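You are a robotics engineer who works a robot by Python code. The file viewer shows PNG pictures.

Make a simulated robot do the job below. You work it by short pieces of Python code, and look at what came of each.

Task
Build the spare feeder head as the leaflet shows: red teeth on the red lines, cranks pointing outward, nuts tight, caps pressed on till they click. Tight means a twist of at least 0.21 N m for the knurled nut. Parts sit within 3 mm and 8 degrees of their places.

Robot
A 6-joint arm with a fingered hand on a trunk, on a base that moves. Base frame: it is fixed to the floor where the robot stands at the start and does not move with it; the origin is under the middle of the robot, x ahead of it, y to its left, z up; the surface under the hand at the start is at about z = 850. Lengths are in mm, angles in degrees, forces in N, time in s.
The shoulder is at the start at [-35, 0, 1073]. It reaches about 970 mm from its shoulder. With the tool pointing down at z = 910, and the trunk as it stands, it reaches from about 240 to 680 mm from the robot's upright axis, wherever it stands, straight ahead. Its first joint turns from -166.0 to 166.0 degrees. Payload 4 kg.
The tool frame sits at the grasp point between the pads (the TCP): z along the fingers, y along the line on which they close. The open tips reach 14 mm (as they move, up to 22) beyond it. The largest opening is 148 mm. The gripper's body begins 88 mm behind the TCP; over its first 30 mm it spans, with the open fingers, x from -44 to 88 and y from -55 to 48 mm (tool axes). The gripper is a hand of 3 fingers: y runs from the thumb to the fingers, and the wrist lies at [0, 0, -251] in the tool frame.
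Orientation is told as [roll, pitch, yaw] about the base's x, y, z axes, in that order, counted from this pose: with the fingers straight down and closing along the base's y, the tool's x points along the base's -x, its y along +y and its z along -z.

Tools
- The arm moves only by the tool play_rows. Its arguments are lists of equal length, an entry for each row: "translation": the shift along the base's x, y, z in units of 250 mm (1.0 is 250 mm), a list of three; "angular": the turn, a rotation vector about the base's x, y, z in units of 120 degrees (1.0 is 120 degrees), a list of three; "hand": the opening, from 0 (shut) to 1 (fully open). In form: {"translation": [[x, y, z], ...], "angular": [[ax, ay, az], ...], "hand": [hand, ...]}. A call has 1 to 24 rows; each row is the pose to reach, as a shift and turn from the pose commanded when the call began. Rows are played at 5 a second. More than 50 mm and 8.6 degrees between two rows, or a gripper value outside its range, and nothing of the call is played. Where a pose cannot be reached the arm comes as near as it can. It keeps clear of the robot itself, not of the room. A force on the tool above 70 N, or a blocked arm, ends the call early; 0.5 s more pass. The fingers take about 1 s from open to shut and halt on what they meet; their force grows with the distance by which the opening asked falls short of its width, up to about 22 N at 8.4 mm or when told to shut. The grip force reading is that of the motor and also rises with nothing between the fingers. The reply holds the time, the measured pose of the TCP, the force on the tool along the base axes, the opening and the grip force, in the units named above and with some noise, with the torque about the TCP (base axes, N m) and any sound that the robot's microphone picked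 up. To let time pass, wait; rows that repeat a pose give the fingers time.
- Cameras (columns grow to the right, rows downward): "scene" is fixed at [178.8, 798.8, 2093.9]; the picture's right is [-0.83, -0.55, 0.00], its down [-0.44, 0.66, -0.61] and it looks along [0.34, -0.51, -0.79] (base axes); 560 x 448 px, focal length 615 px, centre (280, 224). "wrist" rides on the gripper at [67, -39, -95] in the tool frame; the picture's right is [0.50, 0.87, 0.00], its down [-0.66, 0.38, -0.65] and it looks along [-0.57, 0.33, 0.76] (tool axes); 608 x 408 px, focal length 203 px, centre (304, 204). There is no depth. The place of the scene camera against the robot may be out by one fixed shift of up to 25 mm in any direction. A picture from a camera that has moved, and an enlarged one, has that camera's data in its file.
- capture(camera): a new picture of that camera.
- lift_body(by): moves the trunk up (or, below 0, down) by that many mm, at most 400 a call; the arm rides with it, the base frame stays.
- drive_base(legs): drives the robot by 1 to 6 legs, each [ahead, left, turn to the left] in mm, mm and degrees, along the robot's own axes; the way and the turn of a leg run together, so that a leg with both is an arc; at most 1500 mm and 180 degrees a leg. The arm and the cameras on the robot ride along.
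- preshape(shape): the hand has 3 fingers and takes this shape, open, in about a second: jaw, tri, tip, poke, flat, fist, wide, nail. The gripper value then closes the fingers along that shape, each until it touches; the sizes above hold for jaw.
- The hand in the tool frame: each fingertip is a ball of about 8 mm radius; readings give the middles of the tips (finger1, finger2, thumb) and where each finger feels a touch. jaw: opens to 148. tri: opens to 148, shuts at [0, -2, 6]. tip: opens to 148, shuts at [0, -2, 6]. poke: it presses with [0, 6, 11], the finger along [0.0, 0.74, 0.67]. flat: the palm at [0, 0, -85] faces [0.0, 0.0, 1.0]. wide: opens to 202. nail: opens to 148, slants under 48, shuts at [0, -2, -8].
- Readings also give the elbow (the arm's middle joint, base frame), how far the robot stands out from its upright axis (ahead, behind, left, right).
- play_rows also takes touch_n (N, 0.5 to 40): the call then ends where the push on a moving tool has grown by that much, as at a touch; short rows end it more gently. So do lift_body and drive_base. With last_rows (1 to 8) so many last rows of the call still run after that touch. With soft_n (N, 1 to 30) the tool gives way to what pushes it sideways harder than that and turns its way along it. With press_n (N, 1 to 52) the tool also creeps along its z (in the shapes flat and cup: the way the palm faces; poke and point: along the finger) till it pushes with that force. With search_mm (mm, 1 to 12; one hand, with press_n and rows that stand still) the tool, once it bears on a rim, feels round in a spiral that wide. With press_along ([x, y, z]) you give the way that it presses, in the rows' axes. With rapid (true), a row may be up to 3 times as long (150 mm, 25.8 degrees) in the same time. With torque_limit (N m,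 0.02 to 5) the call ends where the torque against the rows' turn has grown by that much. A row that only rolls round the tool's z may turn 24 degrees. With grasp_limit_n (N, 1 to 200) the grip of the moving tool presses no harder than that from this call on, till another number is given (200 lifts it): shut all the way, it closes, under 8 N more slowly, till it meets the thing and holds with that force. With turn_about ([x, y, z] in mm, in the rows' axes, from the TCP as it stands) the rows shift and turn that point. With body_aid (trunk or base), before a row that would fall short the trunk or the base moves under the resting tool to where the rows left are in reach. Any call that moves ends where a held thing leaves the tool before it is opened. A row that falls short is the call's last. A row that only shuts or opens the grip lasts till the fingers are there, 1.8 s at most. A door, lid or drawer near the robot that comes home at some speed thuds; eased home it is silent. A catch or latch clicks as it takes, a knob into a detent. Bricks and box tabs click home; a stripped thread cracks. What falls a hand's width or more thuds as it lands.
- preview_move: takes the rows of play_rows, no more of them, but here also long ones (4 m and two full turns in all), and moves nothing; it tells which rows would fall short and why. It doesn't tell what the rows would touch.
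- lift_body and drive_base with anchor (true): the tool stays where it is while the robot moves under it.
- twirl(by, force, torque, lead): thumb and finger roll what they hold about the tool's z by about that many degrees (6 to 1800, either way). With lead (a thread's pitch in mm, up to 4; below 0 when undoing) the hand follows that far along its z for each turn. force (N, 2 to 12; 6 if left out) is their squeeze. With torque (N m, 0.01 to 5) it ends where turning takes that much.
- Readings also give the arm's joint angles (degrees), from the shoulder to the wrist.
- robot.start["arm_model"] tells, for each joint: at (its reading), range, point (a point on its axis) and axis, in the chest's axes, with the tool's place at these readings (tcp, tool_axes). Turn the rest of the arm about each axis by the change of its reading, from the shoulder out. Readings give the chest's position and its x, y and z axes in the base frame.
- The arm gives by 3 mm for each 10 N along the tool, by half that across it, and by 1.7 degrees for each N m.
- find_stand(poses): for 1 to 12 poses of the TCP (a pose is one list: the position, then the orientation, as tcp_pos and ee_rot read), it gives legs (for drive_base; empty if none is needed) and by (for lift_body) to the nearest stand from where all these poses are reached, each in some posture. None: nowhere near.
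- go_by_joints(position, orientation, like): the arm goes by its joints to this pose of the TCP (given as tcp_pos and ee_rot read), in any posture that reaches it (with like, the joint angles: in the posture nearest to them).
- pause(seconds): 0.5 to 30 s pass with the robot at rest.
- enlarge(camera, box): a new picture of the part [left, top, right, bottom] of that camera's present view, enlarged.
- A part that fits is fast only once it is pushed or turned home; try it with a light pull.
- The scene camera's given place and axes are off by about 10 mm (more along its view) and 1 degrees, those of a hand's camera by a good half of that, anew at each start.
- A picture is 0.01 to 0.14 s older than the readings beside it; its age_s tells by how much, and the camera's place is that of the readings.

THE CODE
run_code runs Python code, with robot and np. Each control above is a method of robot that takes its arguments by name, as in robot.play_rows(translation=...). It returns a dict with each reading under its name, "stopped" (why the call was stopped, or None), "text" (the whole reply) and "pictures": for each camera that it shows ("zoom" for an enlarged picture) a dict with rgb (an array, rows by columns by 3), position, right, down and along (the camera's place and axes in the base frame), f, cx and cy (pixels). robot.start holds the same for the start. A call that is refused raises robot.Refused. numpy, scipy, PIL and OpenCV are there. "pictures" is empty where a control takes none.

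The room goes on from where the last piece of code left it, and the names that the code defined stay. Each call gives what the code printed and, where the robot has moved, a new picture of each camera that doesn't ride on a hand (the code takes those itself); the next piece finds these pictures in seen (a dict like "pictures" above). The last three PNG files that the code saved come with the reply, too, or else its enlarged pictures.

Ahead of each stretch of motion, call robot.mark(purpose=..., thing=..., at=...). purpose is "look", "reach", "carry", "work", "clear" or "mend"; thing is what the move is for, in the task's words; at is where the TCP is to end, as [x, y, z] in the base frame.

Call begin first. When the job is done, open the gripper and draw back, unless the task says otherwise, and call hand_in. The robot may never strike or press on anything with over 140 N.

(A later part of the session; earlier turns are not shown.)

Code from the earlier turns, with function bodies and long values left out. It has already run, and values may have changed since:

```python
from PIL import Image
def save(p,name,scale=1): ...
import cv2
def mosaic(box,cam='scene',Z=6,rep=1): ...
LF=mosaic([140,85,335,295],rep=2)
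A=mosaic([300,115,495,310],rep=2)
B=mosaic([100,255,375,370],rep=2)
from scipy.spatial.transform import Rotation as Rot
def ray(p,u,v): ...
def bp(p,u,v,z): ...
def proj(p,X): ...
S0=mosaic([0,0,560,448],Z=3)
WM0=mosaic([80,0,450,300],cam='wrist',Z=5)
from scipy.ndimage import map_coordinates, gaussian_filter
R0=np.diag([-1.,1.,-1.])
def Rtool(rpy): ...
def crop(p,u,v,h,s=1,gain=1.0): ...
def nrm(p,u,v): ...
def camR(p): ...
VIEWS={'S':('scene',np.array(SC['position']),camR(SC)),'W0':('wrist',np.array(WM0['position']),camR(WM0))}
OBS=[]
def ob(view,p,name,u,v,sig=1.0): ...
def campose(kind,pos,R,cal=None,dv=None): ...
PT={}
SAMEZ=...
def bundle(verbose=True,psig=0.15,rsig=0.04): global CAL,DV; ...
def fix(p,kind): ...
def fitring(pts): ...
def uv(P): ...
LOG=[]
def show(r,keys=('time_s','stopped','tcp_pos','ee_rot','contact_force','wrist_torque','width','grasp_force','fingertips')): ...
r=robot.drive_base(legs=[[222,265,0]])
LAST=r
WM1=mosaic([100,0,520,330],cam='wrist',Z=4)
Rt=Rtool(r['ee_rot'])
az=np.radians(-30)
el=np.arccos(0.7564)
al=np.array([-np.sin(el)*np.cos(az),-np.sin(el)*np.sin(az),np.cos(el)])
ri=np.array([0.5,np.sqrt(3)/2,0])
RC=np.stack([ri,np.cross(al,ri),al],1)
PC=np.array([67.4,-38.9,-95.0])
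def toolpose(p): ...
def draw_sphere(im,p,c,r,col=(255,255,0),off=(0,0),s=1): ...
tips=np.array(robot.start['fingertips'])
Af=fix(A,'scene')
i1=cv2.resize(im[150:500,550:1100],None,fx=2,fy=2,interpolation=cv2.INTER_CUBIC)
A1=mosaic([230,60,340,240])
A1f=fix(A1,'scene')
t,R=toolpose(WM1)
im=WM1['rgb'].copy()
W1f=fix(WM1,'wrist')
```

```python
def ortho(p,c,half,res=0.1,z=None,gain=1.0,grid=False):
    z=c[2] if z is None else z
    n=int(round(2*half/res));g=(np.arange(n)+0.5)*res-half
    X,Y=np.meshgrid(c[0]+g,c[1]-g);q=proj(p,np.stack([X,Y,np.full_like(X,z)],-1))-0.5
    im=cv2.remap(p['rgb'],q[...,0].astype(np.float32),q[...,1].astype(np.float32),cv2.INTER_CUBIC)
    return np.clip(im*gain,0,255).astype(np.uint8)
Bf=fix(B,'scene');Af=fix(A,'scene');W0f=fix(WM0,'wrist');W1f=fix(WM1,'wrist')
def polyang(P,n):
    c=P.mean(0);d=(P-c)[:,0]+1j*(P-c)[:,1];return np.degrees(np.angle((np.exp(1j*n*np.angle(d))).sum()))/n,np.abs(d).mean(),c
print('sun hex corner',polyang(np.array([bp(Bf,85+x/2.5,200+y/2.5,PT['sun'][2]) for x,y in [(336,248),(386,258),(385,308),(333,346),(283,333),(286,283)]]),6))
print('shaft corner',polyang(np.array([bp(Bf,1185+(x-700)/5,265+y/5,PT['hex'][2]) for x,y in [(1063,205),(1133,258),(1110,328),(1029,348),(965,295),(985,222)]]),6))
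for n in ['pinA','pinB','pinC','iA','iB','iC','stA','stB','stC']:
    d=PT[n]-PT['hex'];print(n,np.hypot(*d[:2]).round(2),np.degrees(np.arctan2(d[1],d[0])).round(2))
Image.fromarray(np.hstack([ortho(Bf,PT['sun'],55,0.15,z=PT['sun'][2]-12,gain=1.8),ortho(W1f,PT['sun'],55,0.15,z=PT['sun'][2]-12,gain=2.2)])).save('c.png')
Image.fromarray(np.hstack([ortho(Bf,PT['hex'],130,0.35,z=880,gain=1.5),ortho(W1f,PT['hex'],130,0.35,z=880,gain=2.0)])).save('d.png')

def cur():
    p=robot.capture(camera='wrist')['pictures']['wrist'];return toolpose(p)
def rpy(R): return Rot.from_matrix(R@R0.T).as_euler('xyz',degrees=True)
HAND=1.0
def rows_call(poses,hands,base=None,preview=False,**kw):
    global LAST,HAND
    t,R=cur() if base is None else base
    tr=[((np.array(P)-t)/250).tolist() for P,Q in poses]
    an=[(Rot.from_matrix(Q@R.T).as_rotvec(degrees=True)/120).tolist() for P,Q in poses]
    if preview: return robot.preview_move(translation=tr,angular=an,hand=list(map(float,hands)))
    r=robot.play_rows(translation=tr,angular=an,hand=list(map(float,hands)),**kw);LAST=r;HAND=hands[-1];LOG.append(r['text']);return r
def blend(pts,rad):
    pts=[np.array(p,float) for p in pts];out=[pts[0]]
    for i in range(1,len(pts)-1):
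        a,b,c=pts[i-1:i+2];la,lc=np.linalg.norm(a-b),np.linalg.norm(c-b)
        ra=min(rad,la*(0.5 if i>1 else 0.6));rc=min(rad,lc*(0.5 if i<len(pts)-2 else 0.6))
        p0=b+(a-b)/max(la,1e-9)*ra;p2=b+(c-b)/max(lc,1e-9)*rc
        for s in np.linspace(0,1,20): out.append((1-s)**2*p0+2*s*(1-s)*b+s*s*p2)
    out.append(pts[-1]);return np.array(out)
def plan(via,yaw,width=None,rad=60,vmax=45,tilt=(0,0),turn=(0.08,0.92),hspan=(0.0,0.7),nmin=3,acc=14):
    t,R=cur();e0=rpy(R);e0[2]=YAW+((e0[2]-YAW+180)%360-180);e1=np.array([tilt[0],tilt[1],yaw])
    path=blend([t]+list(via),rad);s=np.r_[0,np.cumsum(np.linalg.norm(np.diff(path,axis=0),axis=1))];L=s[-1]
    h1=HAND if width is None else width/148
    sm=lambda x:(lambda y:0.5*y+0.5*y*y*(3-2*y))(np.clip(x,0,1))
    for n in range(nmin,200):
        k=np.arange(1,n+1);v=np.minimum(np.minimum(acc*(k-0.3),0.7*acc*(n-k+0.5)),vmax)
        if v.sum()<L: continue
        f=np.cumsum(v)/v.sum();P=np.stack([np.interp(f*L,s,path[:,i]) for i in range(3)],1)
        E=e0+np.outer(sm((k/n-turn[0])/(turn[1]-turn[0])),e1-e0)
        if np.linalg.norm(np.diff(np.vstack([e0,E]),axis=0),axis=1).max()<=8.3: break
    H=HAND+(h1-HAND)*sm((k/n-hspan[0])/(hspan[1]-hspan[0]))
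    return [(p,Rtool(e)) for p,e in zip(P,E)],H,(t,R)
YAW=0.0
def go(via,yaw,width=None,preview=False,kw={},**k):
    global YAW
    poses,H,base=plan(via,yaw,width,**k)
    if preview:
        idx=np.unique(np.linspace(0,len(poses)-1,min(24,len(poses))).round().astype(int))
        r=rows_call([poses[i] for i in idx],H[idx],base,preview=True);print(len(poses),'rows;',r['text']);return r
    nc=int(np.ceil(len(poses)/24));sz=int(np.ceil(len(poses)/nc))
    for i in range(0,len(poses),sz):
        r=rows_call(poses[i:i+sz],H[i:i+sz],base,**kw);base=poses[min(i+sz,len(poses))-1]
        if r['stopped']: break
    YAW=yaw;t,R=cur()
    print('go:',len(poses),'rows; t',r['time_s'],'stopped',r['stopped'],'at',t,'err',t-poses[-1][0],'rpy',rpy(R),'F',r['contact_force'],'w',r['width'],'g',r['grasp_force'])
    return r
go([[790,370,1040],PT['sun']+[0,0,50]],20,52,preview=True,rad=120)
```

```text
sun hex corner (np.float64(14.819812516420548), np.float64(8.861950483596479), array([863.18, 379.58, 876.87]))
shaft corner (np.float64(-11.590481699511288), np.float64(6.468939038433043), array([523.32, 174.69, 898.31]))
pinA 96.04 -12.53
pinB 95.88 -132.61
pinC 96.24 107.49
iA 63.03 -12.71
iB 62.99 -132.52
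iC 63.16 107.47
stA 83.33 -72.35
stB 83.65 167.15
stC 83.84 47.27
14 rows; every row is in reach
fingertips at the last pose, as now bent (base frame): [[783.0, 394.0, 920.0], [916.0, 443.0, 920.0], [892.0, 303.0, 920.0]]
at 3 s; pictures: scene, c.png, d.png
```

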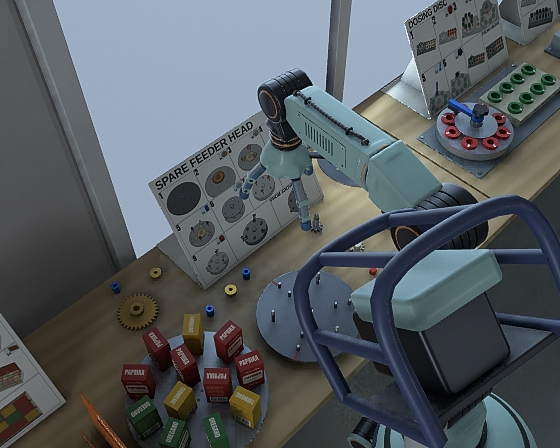

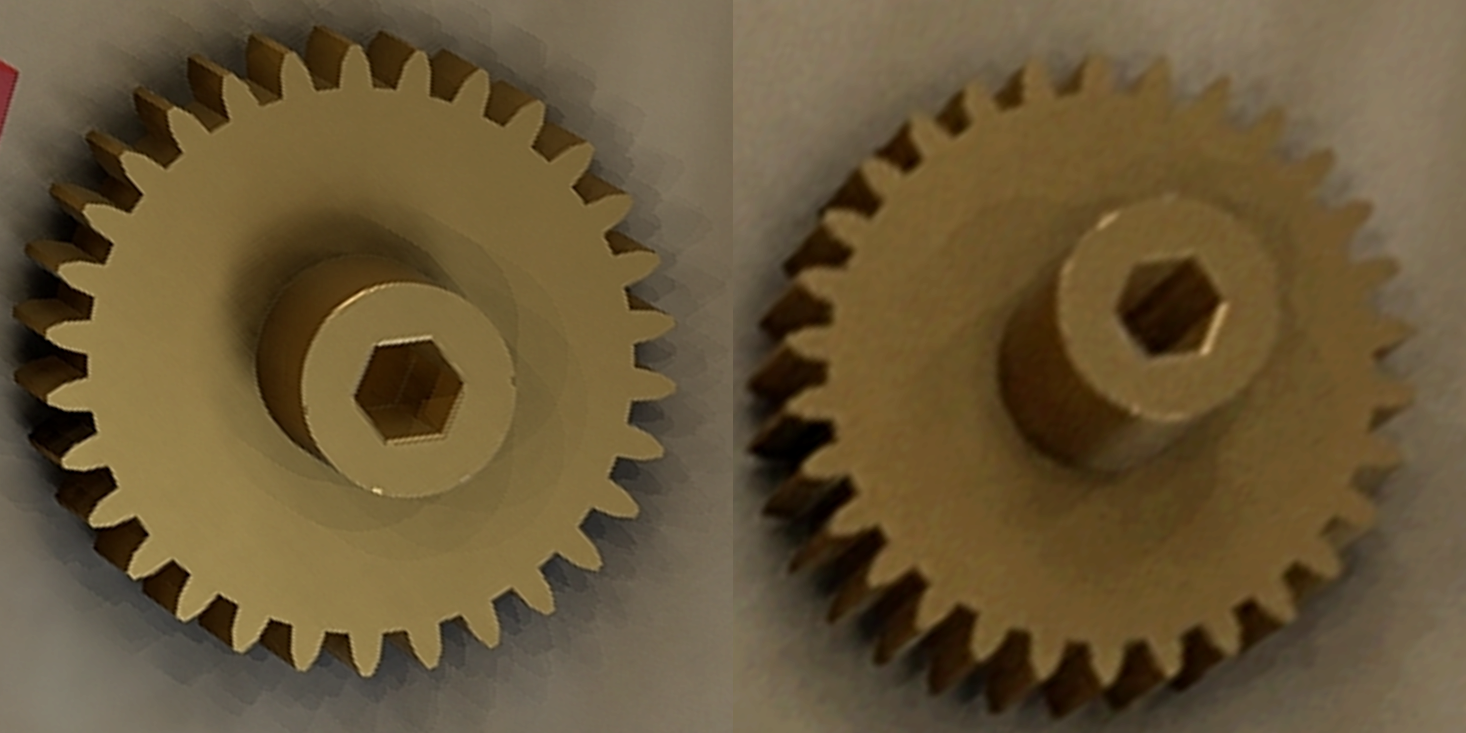

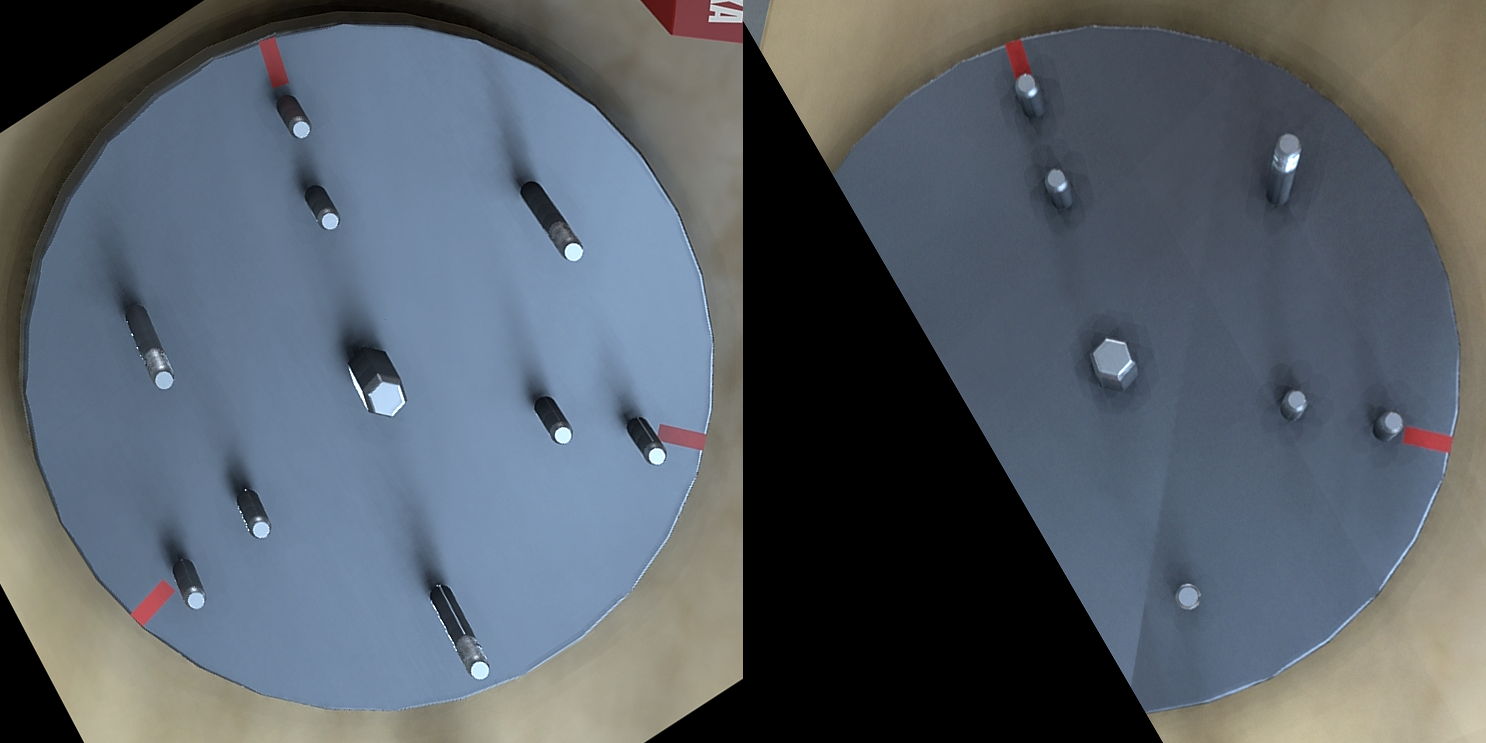

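```python
robot.mark(purpose='reach',thing='sun gear',at=[863,379,884])
r=go([[775,365,1110],PT['sun']+[0,0,130],PT['sun']+[0,0,45]],30,50,rad=110,hspan=(0,0.55))
print(r['text'])
WM2=mosaic([130,20,490,300],cam='wrist',Z=4); save(WM2,'wm2.png')
```

```text
go: 15 rows; t 6.5 stopped None at [864.59 381.16 921.89] err [1.2  1.78 0.02] rpy [ 0.06  0.05 30.18] F [0.1, 0.5, 0.5] w 49.8 g 0.1
time_s: 6.5
tcp_pos: [863.1, 380.9, 922.3]
ee_rot: [0.0, 0.1, 30.2]
contact_force: [0.1, 0.5, 0.5]
wrist_torque: [-0.04, -0.03, 0.03]
width: 49.8
grasp_force: 0.1
shape: jaw
fingertips: [[28.6, 16.3, 6.1], [-28.7, 15.7, 5.8], [-0.8, -32.9, 6.3]]
joint angles: [-10.6, 50.2, 0.0, 45.8, -1.8, 74.6, -109.6]
elbow: [527.2, 319.3, 1228.5]
joints allow a turn about the tool's z of: [280.0, -60.0]
trunk travel left (down, up): [-225.0, 92.0]
robot x, y, heading: [221.7, 262.4, -0.5]
stands out: [688.0, 302.0, 356.0, 260.0]
chest position: [159.7, 262.9, 1077.5]
chest axes: [[0.9857, -0.0049, -0.1686], [0.0049, 1.0, 0.0], [0.1686, -0.0008, 0.9857]]
at 7 s; pictures: scene, wm2.png
```

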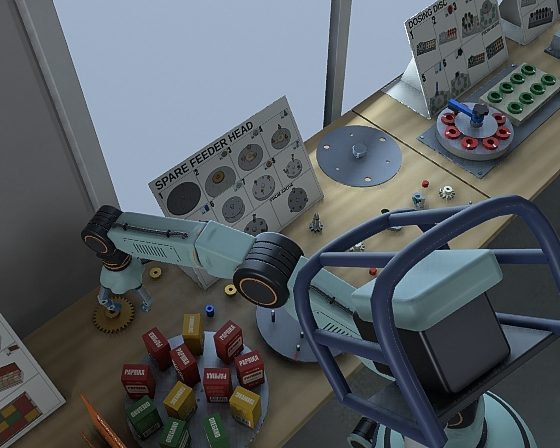

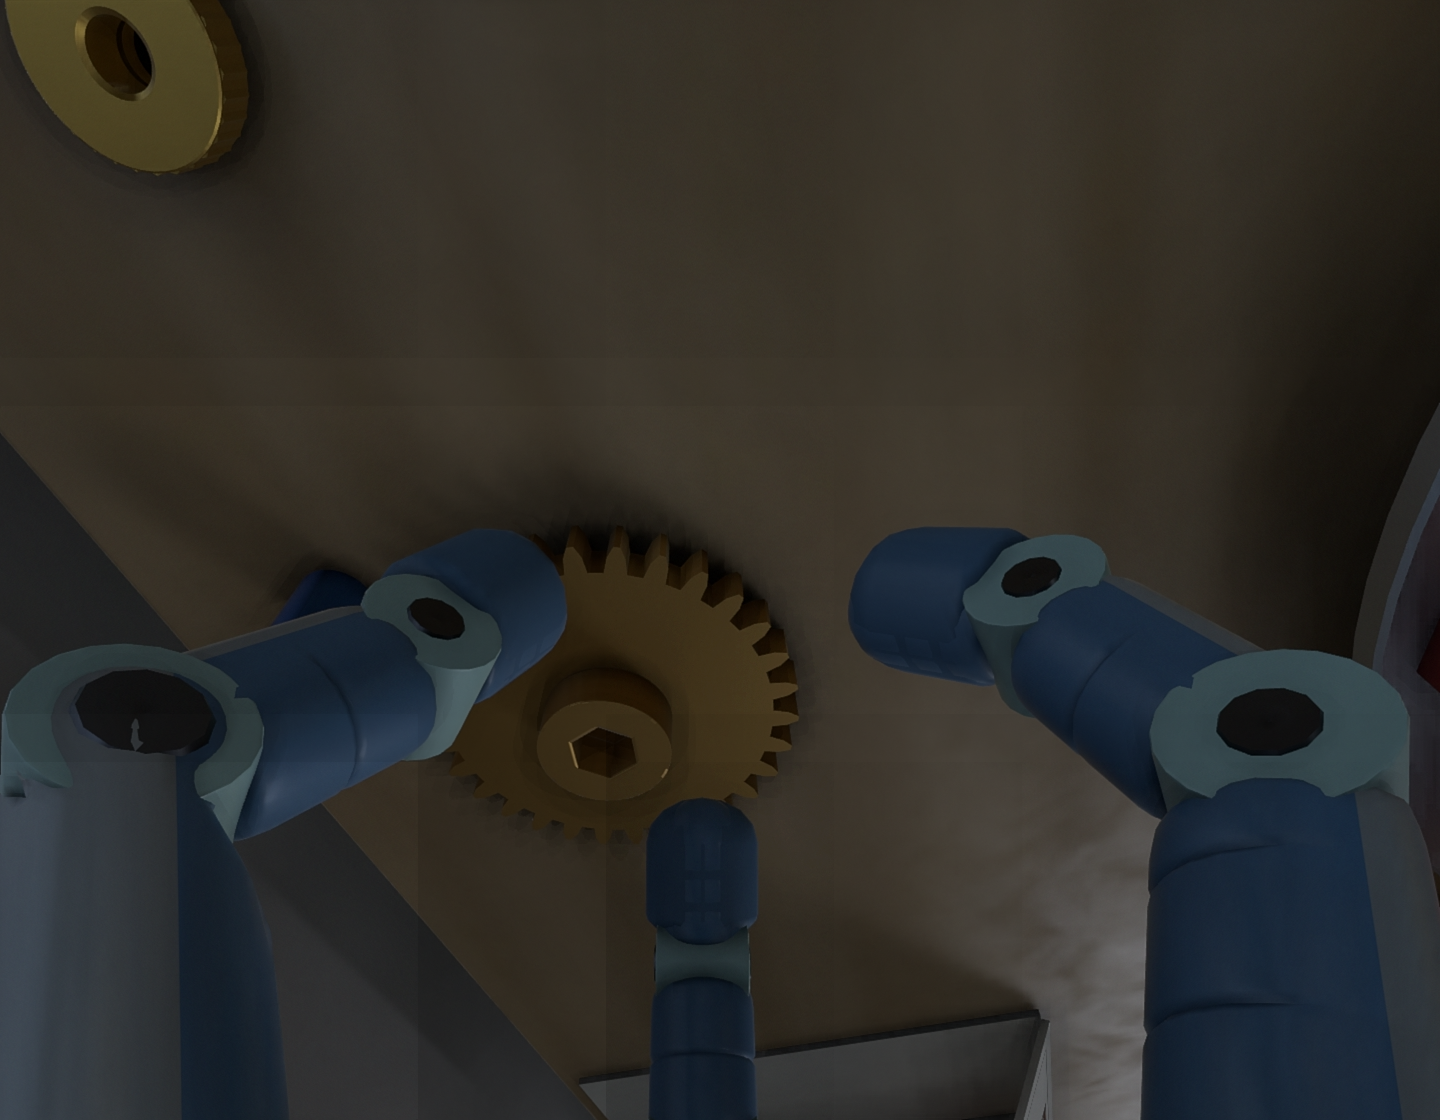

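```python
B2=mosaic([60,230,375,400],Z=5); Image.fromarray(np.clip(B2['rgb']*1.4,0,255).astype(np.uint8)).save('b2.png')
S2=mosaic([0,0,560,448],Z=3)
d=np.abs(S2['rgb'].astype(int)-S0['rgb'].astype(int)).max(2);Image.fromarray(np.clip(d*4,0,255).astype(np.uint8)).resize((1120,896)).save('diff.png')
W2f=fix(WM2,'wrist');print(bp(W2f,604,751,PT['sun'][2]),bp(W2f,114,53,PT['nutB'][2]),PT['nutB'])
```

```text
[905.85 414.17 876.87] [897.55 276.89 867.66] [896.47 276.1  867.66]
at 7 s; pictures: b2.png, diff.png
```

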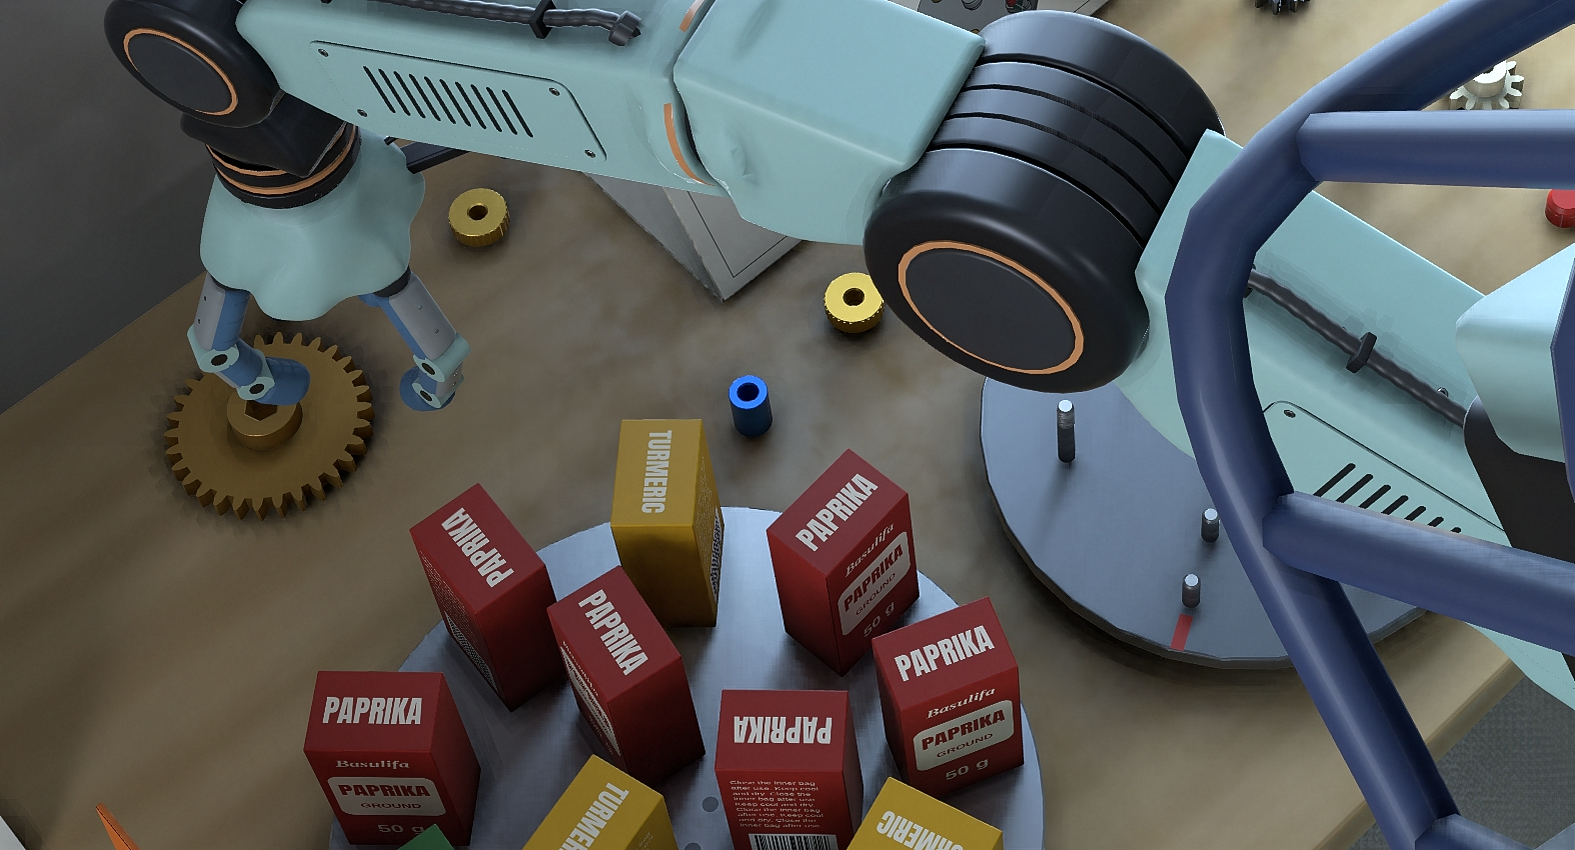

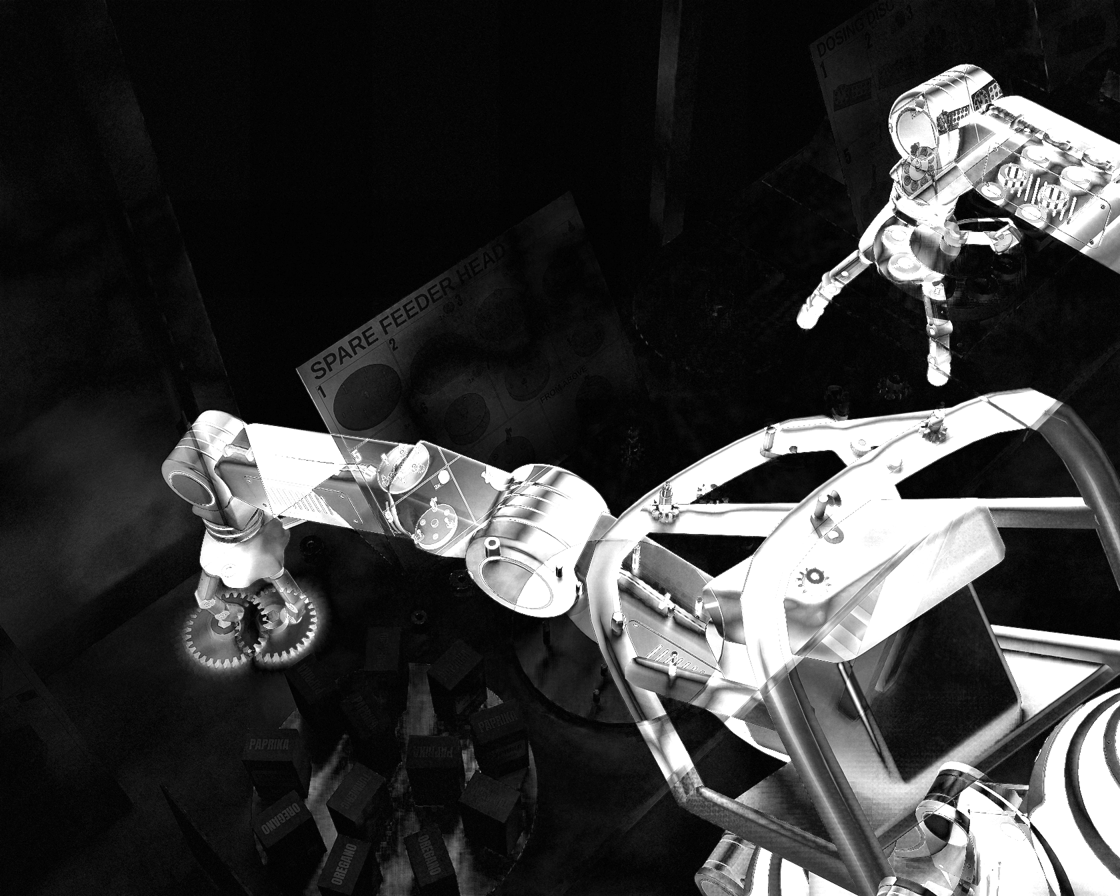

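```python
VIEWS['W2']=('wrist',np.array(WM2['position']),camR(WM2))
ob('W2',WM2,'nutB',114,53,3);ob('W2',WM2,'sun2',604,751,1.5)
SAMEZ.append(['sun','sun2'])
robot.mark(purpose='reach',thing='sun gear',at=[906,414,882])
r=robot.drive_base(legs=[[38,44,0]]); LAST=r
print(r['text']);t,R=cur();print(t,rpy(R))
WM3=mosaic([215,120,400,260],cam='wrist',Z=6,rep=2); Image.fromarray(np.clip(WM3['rgb']*1.8,0,255).astype(np.uint8)).save('wm3.png')
W3f=fix(WM3,'wrist')
Image.fromarray(np.hstack([ortho(W3f,[906,414,0],55,0.15,z=PT['sun'][2]-10,gain=2),ortho(W3f,[906,414,0],55,0.15,z=PT['sun'][2],gain=2)])).save('c.png')
```

```text
time_s: 8.3
tcp_pos: [900.1, 423.2, 922.3]
ee_rot: [0.0, 0.0, 30.2]
contact_force: [-0.1, -0.9, 0.2]
wrist_torque: [-0.01, 0.0, -0.01]
width: 49.8
grasp_force: 0.1
shape: jaw
fingertips: [[28.6, 16.3, 6.1], [-28.7, 15.7, 5.8], [-0.8, -32.9, 6.3]]
joint angles: [-10.6, 50.2, 0.0, 45.7, -1.8, 74.6, -109.5]
elbow: [563.4, 363.3, 1225.9]
trunk travel left (down, up): [-225.0, 92.0]
robot x, y, heading: [261.3, 303.6, -0.4]
stands out: [689.0, 303.0, 356.0, 260.0]
chest position: [195.3, 305.0, 1078.1]
chest axes: [[0.9857, -0.0049, -0.1684], [0.005, 1.0, 0.0002], [0.1684, -0.001, 0.9857]]
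[900.74 422.62 922.56] [-0.01 -0.06 30.15]
at 8 s; pictures: scene, wm3.png, c.png
```

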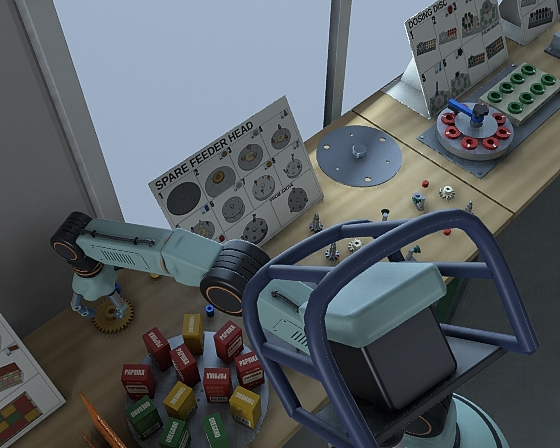

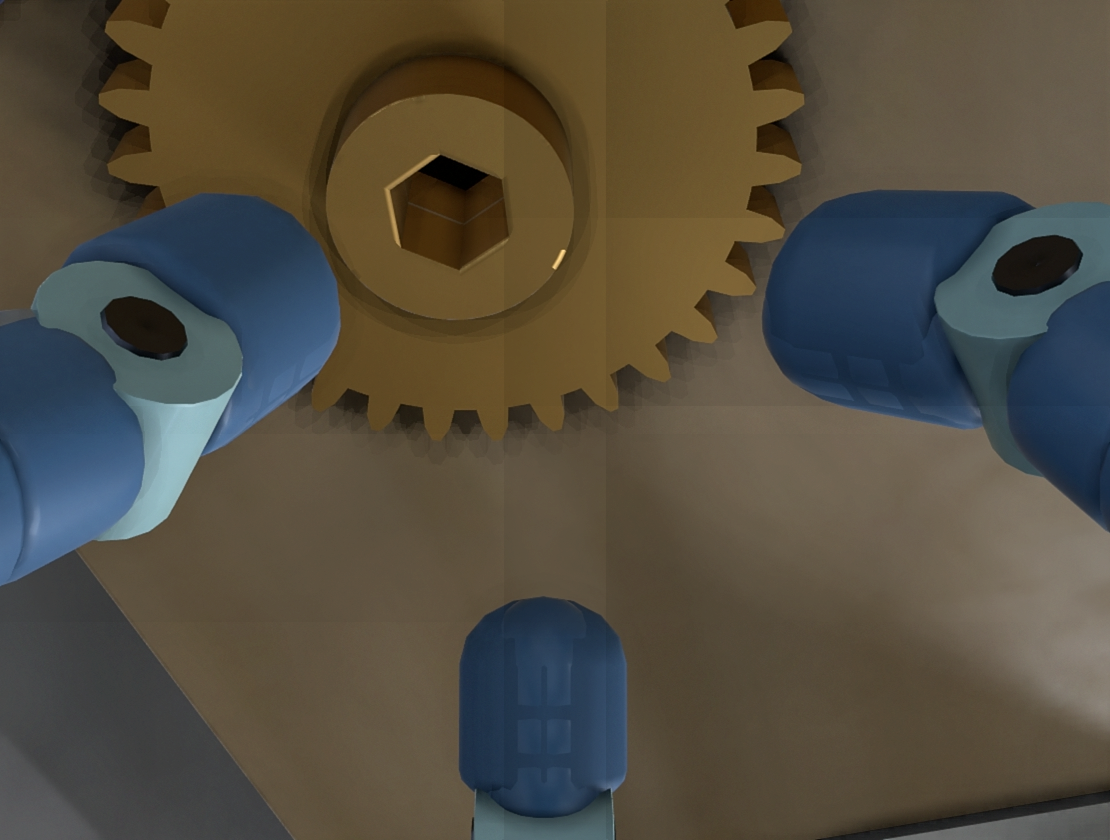

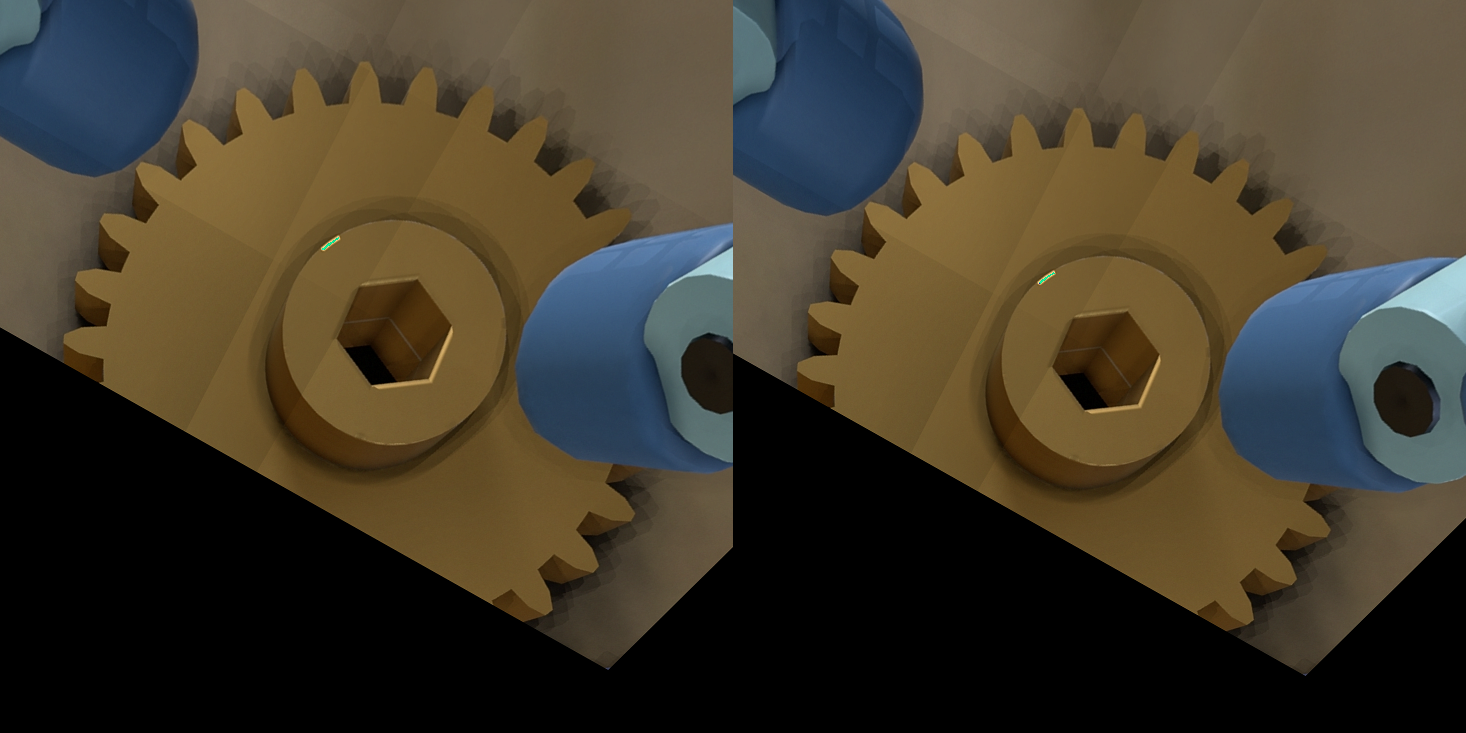

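```python
from scipy.optimize import minimize
def fitcirc(p,c,r,search=2.0,dr=0.6,res=None,arc=(0,360),vis=None,fixr=False):
    c=np.array(c,float);D=np.linalg.norm(c-np.array(p['position']));px=D/p['f'];res=res or px/2
    half=r+search+dr+2;im=ortho(p,c,half,res).astype(np.float32);n=im.shape[0]
    im=np.log(im+12);sg=max(1.0,0.8*px/res)
    gx=np.stack([gaussian_filter(im[...,k],sg,order=(0,1)) for k in range(3)]);gy=np.stack([-gaussian_filter(im[...,k],sg,order=(1,0)) for k in range(3)])
    th=np.radians(np.linspace(arc[0],arc[1],120,endpoint=False));cs,sn=np.cos(th),np.sin(th)
    sc=np.percentile(np.sqrt((gx**2+gy**2).sum(0)),95)+1e-6
    def score(x):
        rr=r if fixr else x[2]
        col=(x[0]+rr*cs+half)/res-0.5;row=(half-x[1]-rr*sn)/res-0.5
        a=np.stack([map_coordinates(gx[k],[row,col],order=1) for k in range(3)]);b=np.stack([map_coordinates(gy[k],[row,col],order=1) for k in range(3)])
        g=np.sqrt(((a*cs+b*sn)**2).sum(0));tt=np.sqrt(((-a*sn+b*cs)**2).sum(0))
        return -np.sqrt(np.maximum(g-tt,0)/sc+0.01).mean()
    st=max(px*1.2,search/9);g=np.arange(-search,search+1e-6,st)
    cand=sorted([(score([x,y,rr]),x,y,rr) for x in g for y in g for rr in ([r] if fixr else np.arange(r-dr,r+dr+1e-6,max(st,dr/2)))])[:4]
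    best=min([minimize(score,k[1:],method='Nelder-Mead',options=dict(xatol=0.005,fatol=1e-5,initial_simplex=np.array(k[1:])+np.vstack([np.zeros(3),np.eye(3)*st*0.6]))) for k in cand],key=lambda s:s.fun)
    x=best.x;rr=r if fixr else x[2];out=np.array([c[0]+x[0],c[1]+x[1],c[2]])
    if vis is not None:
        v=ortho(p,out,rr*1.5+1,(rr*1.5+1)/125);v=np.clip(v*min(2.5,220/max(np.percentile(v,98),1)),0,255).astype(np.uint8)
        for a in np.radians(np.arange(0,360,15)):
            k=rr/((rr*1.5+1)/125);cv2.circle(v,(int(round((124.5+k*np.cos(a))*16)),int(round((124.5-k*np.sin(a))*16))),16,(255,0,255),-1,cv2.LINE_AA,4)
        vis.append(v)
    return out,rr,-best.fun
def sheet(vis,name='v.png',n=6):
    vis=list(vis);h,w=vis[0].shape[:2];n=min(n,len(vis))
    while len(vis)%n: vis.append(np.zeros((h,w,3),np.uint8))
    Image.fromarray(np.vstack([np.hstack(vis[i:i+n]) for i in range(0,len(vis),n)])).save(name)
def obc(view,praw,kind,name,c,r,vis=None,sig=0.5,**k):
    pf=fix(praw,kind);out,rr,s=fitcirc(pf,c,r,vis=vis,**k);u,v=proj(pf,out)
    OBS[:]=[o for o in OBS if not(o[0]==view and o[1]==name)];ob(view,praw,name,u,v,sig)
    if vis is not None: cv2.putText(vis[-1],view+' '+name,(3,16),0,0.55,(255,255,0),1)
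    print(view,name,out,round(rr,2),round(s,2));return out,rr
VIEWS['W3']=('wrist',np.array(WM3['position']),camR(WM3))
vis=[]
obc('W3',WM3,'wrist','sun2',[907,415,876.87],15.6,vis)
obc('W2',WM2,'wrist','sun2',[906,414,876.87],15.7,vis)
obc('S',B2,'scene','sun2',[905,414,876.87],16,vis,search=3)
obc('S',B,'scene','sun',PT['sun'],16,vis)
obc('W1',WM1,'wrist','sun',PT['sun'],16,vis)
obc('S',B,'scene','nutB',PT['nutB'],13.3,vis)
obc('W2',WM2,'wrist','nutB',PT['nutB']+[1,0.8,0],13.3,vis)
for n in ['nutC']:
    obc('S',B,'scene',n,PT[n],13.3,vis);obc('W1',WM1,'wrist',n,PT[n],13.3,vis);obc('W0',WM0,'wrist',n,PT[n],13.3,vis)
obc('S',A,'scene','nutA',PT['nutA'],13.3,vis);obc('W0',WM0,'wrist','nutA',PT['nutA'],13.3,vis)
for n in ['id1','id2','id3']:
    obc('S',A,'scene',n,PT[n],4.3,vis,search=1);obc('W0',WM0,'wrist',n,PT[n],4.3,vis,search=1)
for n in ['s1','s2','s3']:
    obc('S',B,'scene',n,PT[n],8.3,vis,search=1.2);obc('W1',WM1,'wrist',n,PT[n],8.3,vis,search=1.2)
sheet(vis)
```

```text
W3 sun2 [906.96 414.88 876.87] 15.7 1.37
W2 sun2 [906.19 414.85 876.87] 15.72 1.06
S sun2 [904.07 416.26 876.87] 15.77 0.64
S sun [862.92 380.07 876.87] 15.98 0.97
W1 sun [864.26 379.72 876.87] 16.25 0.67
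S nutB [896.19 275.98 867.66] 13.94 0.86
W2 nutB [897.31 277.13 867.66] 13.68 0.73
S nutC [714.77 215.87 867.66] 13.67 0.99
W1 nutC [715.72 215.97 867.66] 13.97 0.84
W0 nutC [715.43 216.43 867.66] 13.74 0.61
S nutA [ 404.48 -232.09  867.65] 13.81 0.77
W0 nutA [ 405.03 -232.31  867.65] 13.9 0.72
S id1 [527.95 -61.63 874.12] 4.11 1.12
W0 id1 [528.51 -61.96 874.12] 3.99 1.03
S id2 [364.48 -10.2  874.11] 4.2 1.09
W0 id2 [365.23 -10.86 874.11] 4.34 1.04
S id3 [ 411.56 -351.47  874.13] 4.19 1.04
W0 id3 [ 412.54 -351.63  874.13] 4.45 1.01
S s1 [946.15 362.1  879.63] 8.91 0.89
W1 s1 [946.92 361.59 879.63] 9.02 0.69
S s2 [719.95 289.53 879.6 ] 8.74 0.83
W1 s2 [720.82 288.74 879.6 ] 8.9 0.8
S s3 [708.75 160.41 879.6 ] 8.76 0.79
W1 s3 [709.69 159.79 879.6 ] 8.84 0.78
at 8 s; pictures: v.png
```

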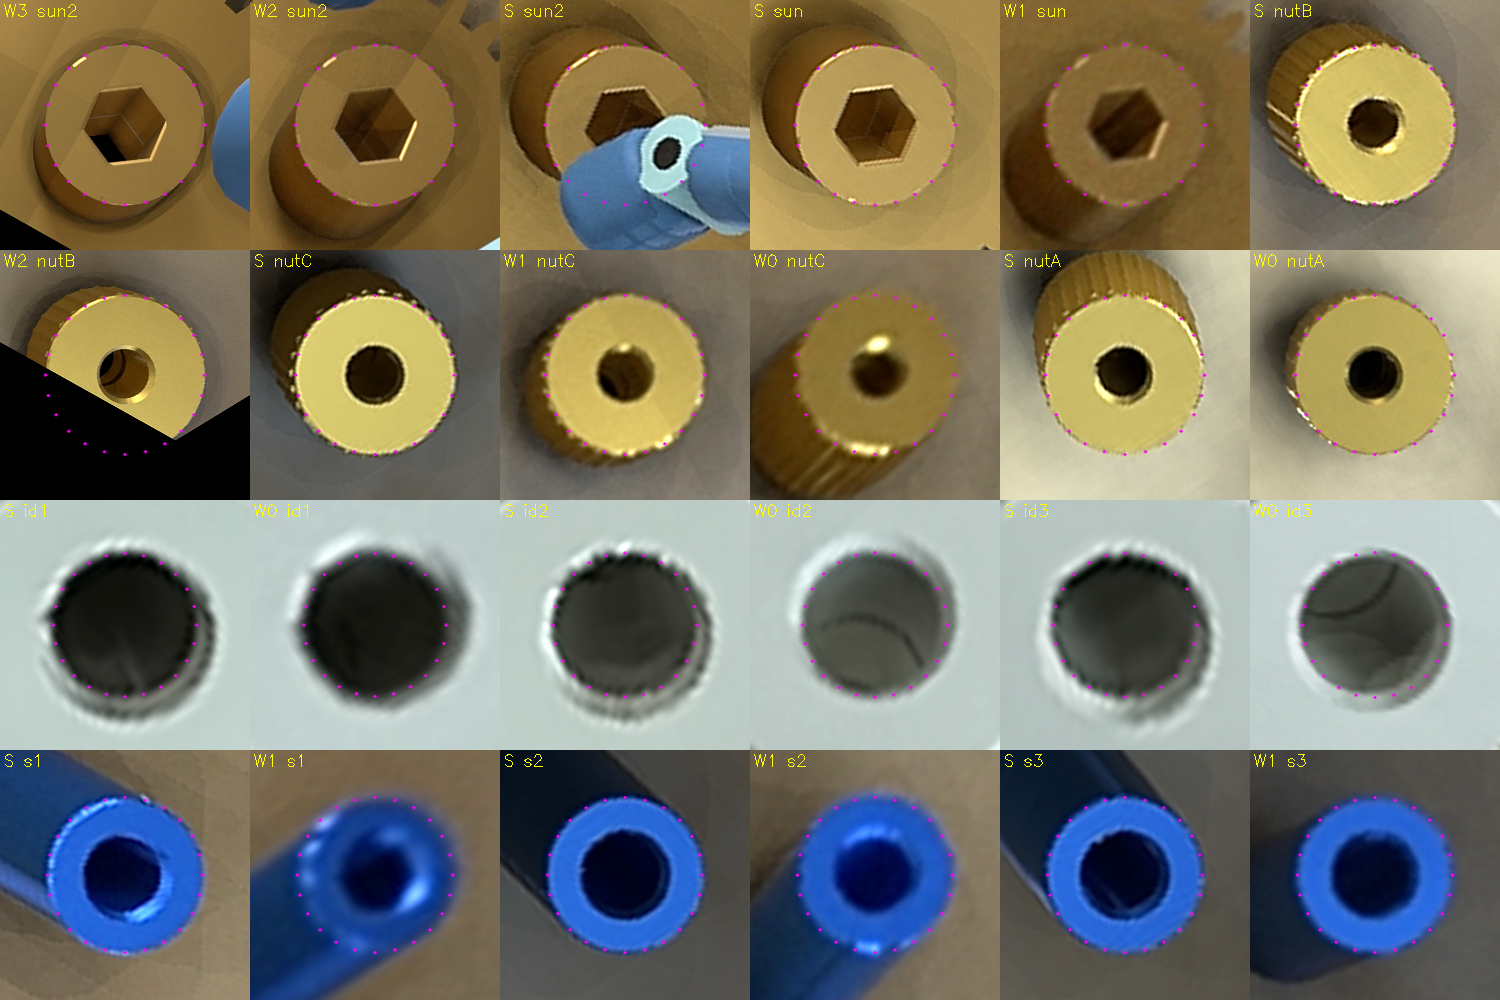

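```python
vis=[]
import io,contextlib
with contextlib.redirect_stdout(io.StringIO()) as so:
    for n in ['pinA','pinB','pinC','iA','iB','iC','stA','stB','stC']:
        obc('S',B,'scene',n,PT[n],2.9,vis,search=0.8,dr=0.3,sig=0.6)
        if n in ['pinA','pinC','iA','iC','stA','stC']: obc('W1',WM1,'wrist',n,PT[n],2.9,vis,search=0.8,dr=0.3,sig=0.6)
    for n in ['id1','id2','id3']:
        obc('S',A,'scene',n,PT[n],9.7,vis,search=1);obc('W0',WM0,'wrist',n,PT[n],9.7,vis,search=1)
    for n in ['cap1','cap2','cap3']:
        obc('S',A,'scene',n,PT[n],7,vis,search=1,sig=1);obc('W0',WM0,'wrist',n,PT[n],7,vis,search=1,sig=1)
    for n in ['cr1p','cr2p','cr3p']:
        obc('S',A,'scene',n,PT[n],5.6,vis,search=1,sig=0.7);obc('W0',WM0,'wrist',n,PT[n],5.6,vis,search=1,sig=0.7)
    for n,rr in [('cvH1',8),('cvH2',8),('cvh1',4.4)]:
        obc('S',A,'scene',n,PT[n],rr,vis,search=1,sig=0.7);obc('W0',WM0,'wrist',n,PT[n],rr,vis,search=1,sig=0.7)
print([l.split()[1]+':'+l.split()[-2] for l in so.getvalue().splitlines()])
sheet(vis,n=8)
for i,o in enumerate(OBS):
    if (o[0]=='W0' and o[1] in ['pinA','pinB','pinC','iA','iB','iC','stA','stB','stC','s1','s2','s3','sun']) or o[1] in ('hex','sp1','sp2','lf1','lf2') : OBS[i]=(o[0],o[1],o[2],o[3]*1.8)
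bundle();print(DV)
```

```text
['pinA:2.78', 'pinA:3.23', 'pinB:2.8', 'pinC:2.83', 'pinC:2.94', 'iA:2.79', 'iA:3.71', 'iB:2.81', 'iC:2.8', 'iC:2.86', 'stA:2.98', 'stA:2.84', 'stB:2.97', 'stC:3.0', 'stC:3.07', 'id1:10.79', 'id1:10.91', 'id2:10.85', 'id2:11.03', 'id3:10.9', 'id3:10.85', 'cap1:6.93', 'cap1:6.94', 'cap2:6.9', 'cap2:7.74', 'cap3:6.87', 'cap3:7.2', 'cr1p:5.72', 'cr1p:5.57', 'cr2p:5.77', 'cr2p:5.88', 'cr3p:5.69', 'cr3p:5.65', 'cvH1:8.55', 'cvH1:8.49', 'cvH2:8.53', 'cvH2:8.51', 'cvh1:4.62', 'cvh1:4.46']
cal {'scene': array([ -0.55,  -1.96, -13.44,   0.78,  -0.18,   0.58]), 'wrist': array([ 2.15, -0.33,  0.08, -0.35,  0.47, -0.31])} rms 0.5529612699146071 
sd [2.52 4.03 3.26 0.11 0.09 0.07 1.78 2.95 3.22 0.07 0.1  0.1 ]
cap1 [ 473.99 -349.49  866.46] [2.12 2.11 4.02]
cap2 [ 357.86 -230.03  866.46] [1.94 1.93 4.02]
cap3 [458.85 -18.25 866.47] [1.79 1.84 4.02]
cr1p [ 504.23 -162.17  898.02] [1.93 1.91 3.99]
cr2p [ 401.92 -100.53  898.01] [1.81 1.84 3.99]
cr3p [ 449.28 -267.37  898.02] [2.   1.96 3.99]
cvH1 [ 652.53 -443.88  857.52] [2.38 2.32 4.04]
cvH2 [ 613.99 -281.71  857.52] [2.18 2.09 4.04]
cvh1 [ 704.28 -271.63  857.52] [2.25 2.14 4.04]
hex [522.31 175.34 897.7 ] [1.7  1.79 4.13]
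iA [583.9  161.82 896.5 ] [1.73 1.77 4.  ]
iB [479.79 129.33 896.5 ] [1.67 1.77 4.  ]
iC [503.49 236.26 896.54] [1.6 1.7 4. ]
id1 [528.13 -61.2  874.11] [1.85 1.87 3.99]
id2 [364.44  -9.74 874.09] [1.7  1.79 3.99]
id3 [ 411.56 -351.49  874.09] [2.07 2.05 3.99]
lf1 [ 680.96 -161.43  857.72] [2.17 2.14 4.1 ]
lf2 [769.6  246.92 857.72] [1.99 1.87 4.1 ]
lfT [ 916.31  215.86 1116.97] [2.39 2.   4.1 ]
nutA [ 404.32 -231.69  867.32] [1.94 1.92 4.  ]
nutB [896.15 277.36 867.33] [1.93 1.89 4.  ]
nutC [714.88 216.83 867.32] [1.79 1.78 4.  ]
pinA [616.7  154.68 896.66] [1.76 1.79 4.  ]
pinB [457.32 104.98 896.68] [1.67 1.78 4.  ]
pinC [493.5  267.98 896.71] [1.56 1.68 4.  ]
s1 [947.27 362.95 878.08] [2.01 1.85 4.  ]
s2 [720.49 290.1  878.06] [1.77 1.73 4.  ]
s3 [709.41 160.71 878.07] [1.83 1.81 4.  ]
sp1 [647.34 -63.13 909.15] [2.02 1.98 4.06]
sp2 [567.47  -9.26 909.15] [1.95 1.94 4.06]
stA [547.52  95.89 921.81] [1.76 1.77 3.99]
stB [440.58 194.13 921.81] [1.59 1.69 3.99]
stC [579.15 237.64 921.82] [1.67 1.72 3.99]
sun [863.99 380.87 875.05] [1.84 1.77 3.98]
sun2 [905.75 416.7  875.01] [1.81 1.86 3.98]
turm1 [708.68 374.58 985.96] [1.8  1.75 4.07]
turm2 [681.66 355.42 983.64] [1.78 1.75 4.07]
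big W0 stC [1.24 2.58]
{'W0': array([ 0.02,  0.04, -0.1 , -0.01, -0.01,  0.04]), 'W1': array([-0.01, -0.06,  0.14,  0.  ,  0.01, -0.02]), 'W2': array([-0.15, -0.05, -0.05,  0.02, -0.03, -0.01]), 'W3': array([ 0.16,  0.07,  0.02, -0.01,  0.03,  0.  ])}
at 8 s; pictures: v.png
```

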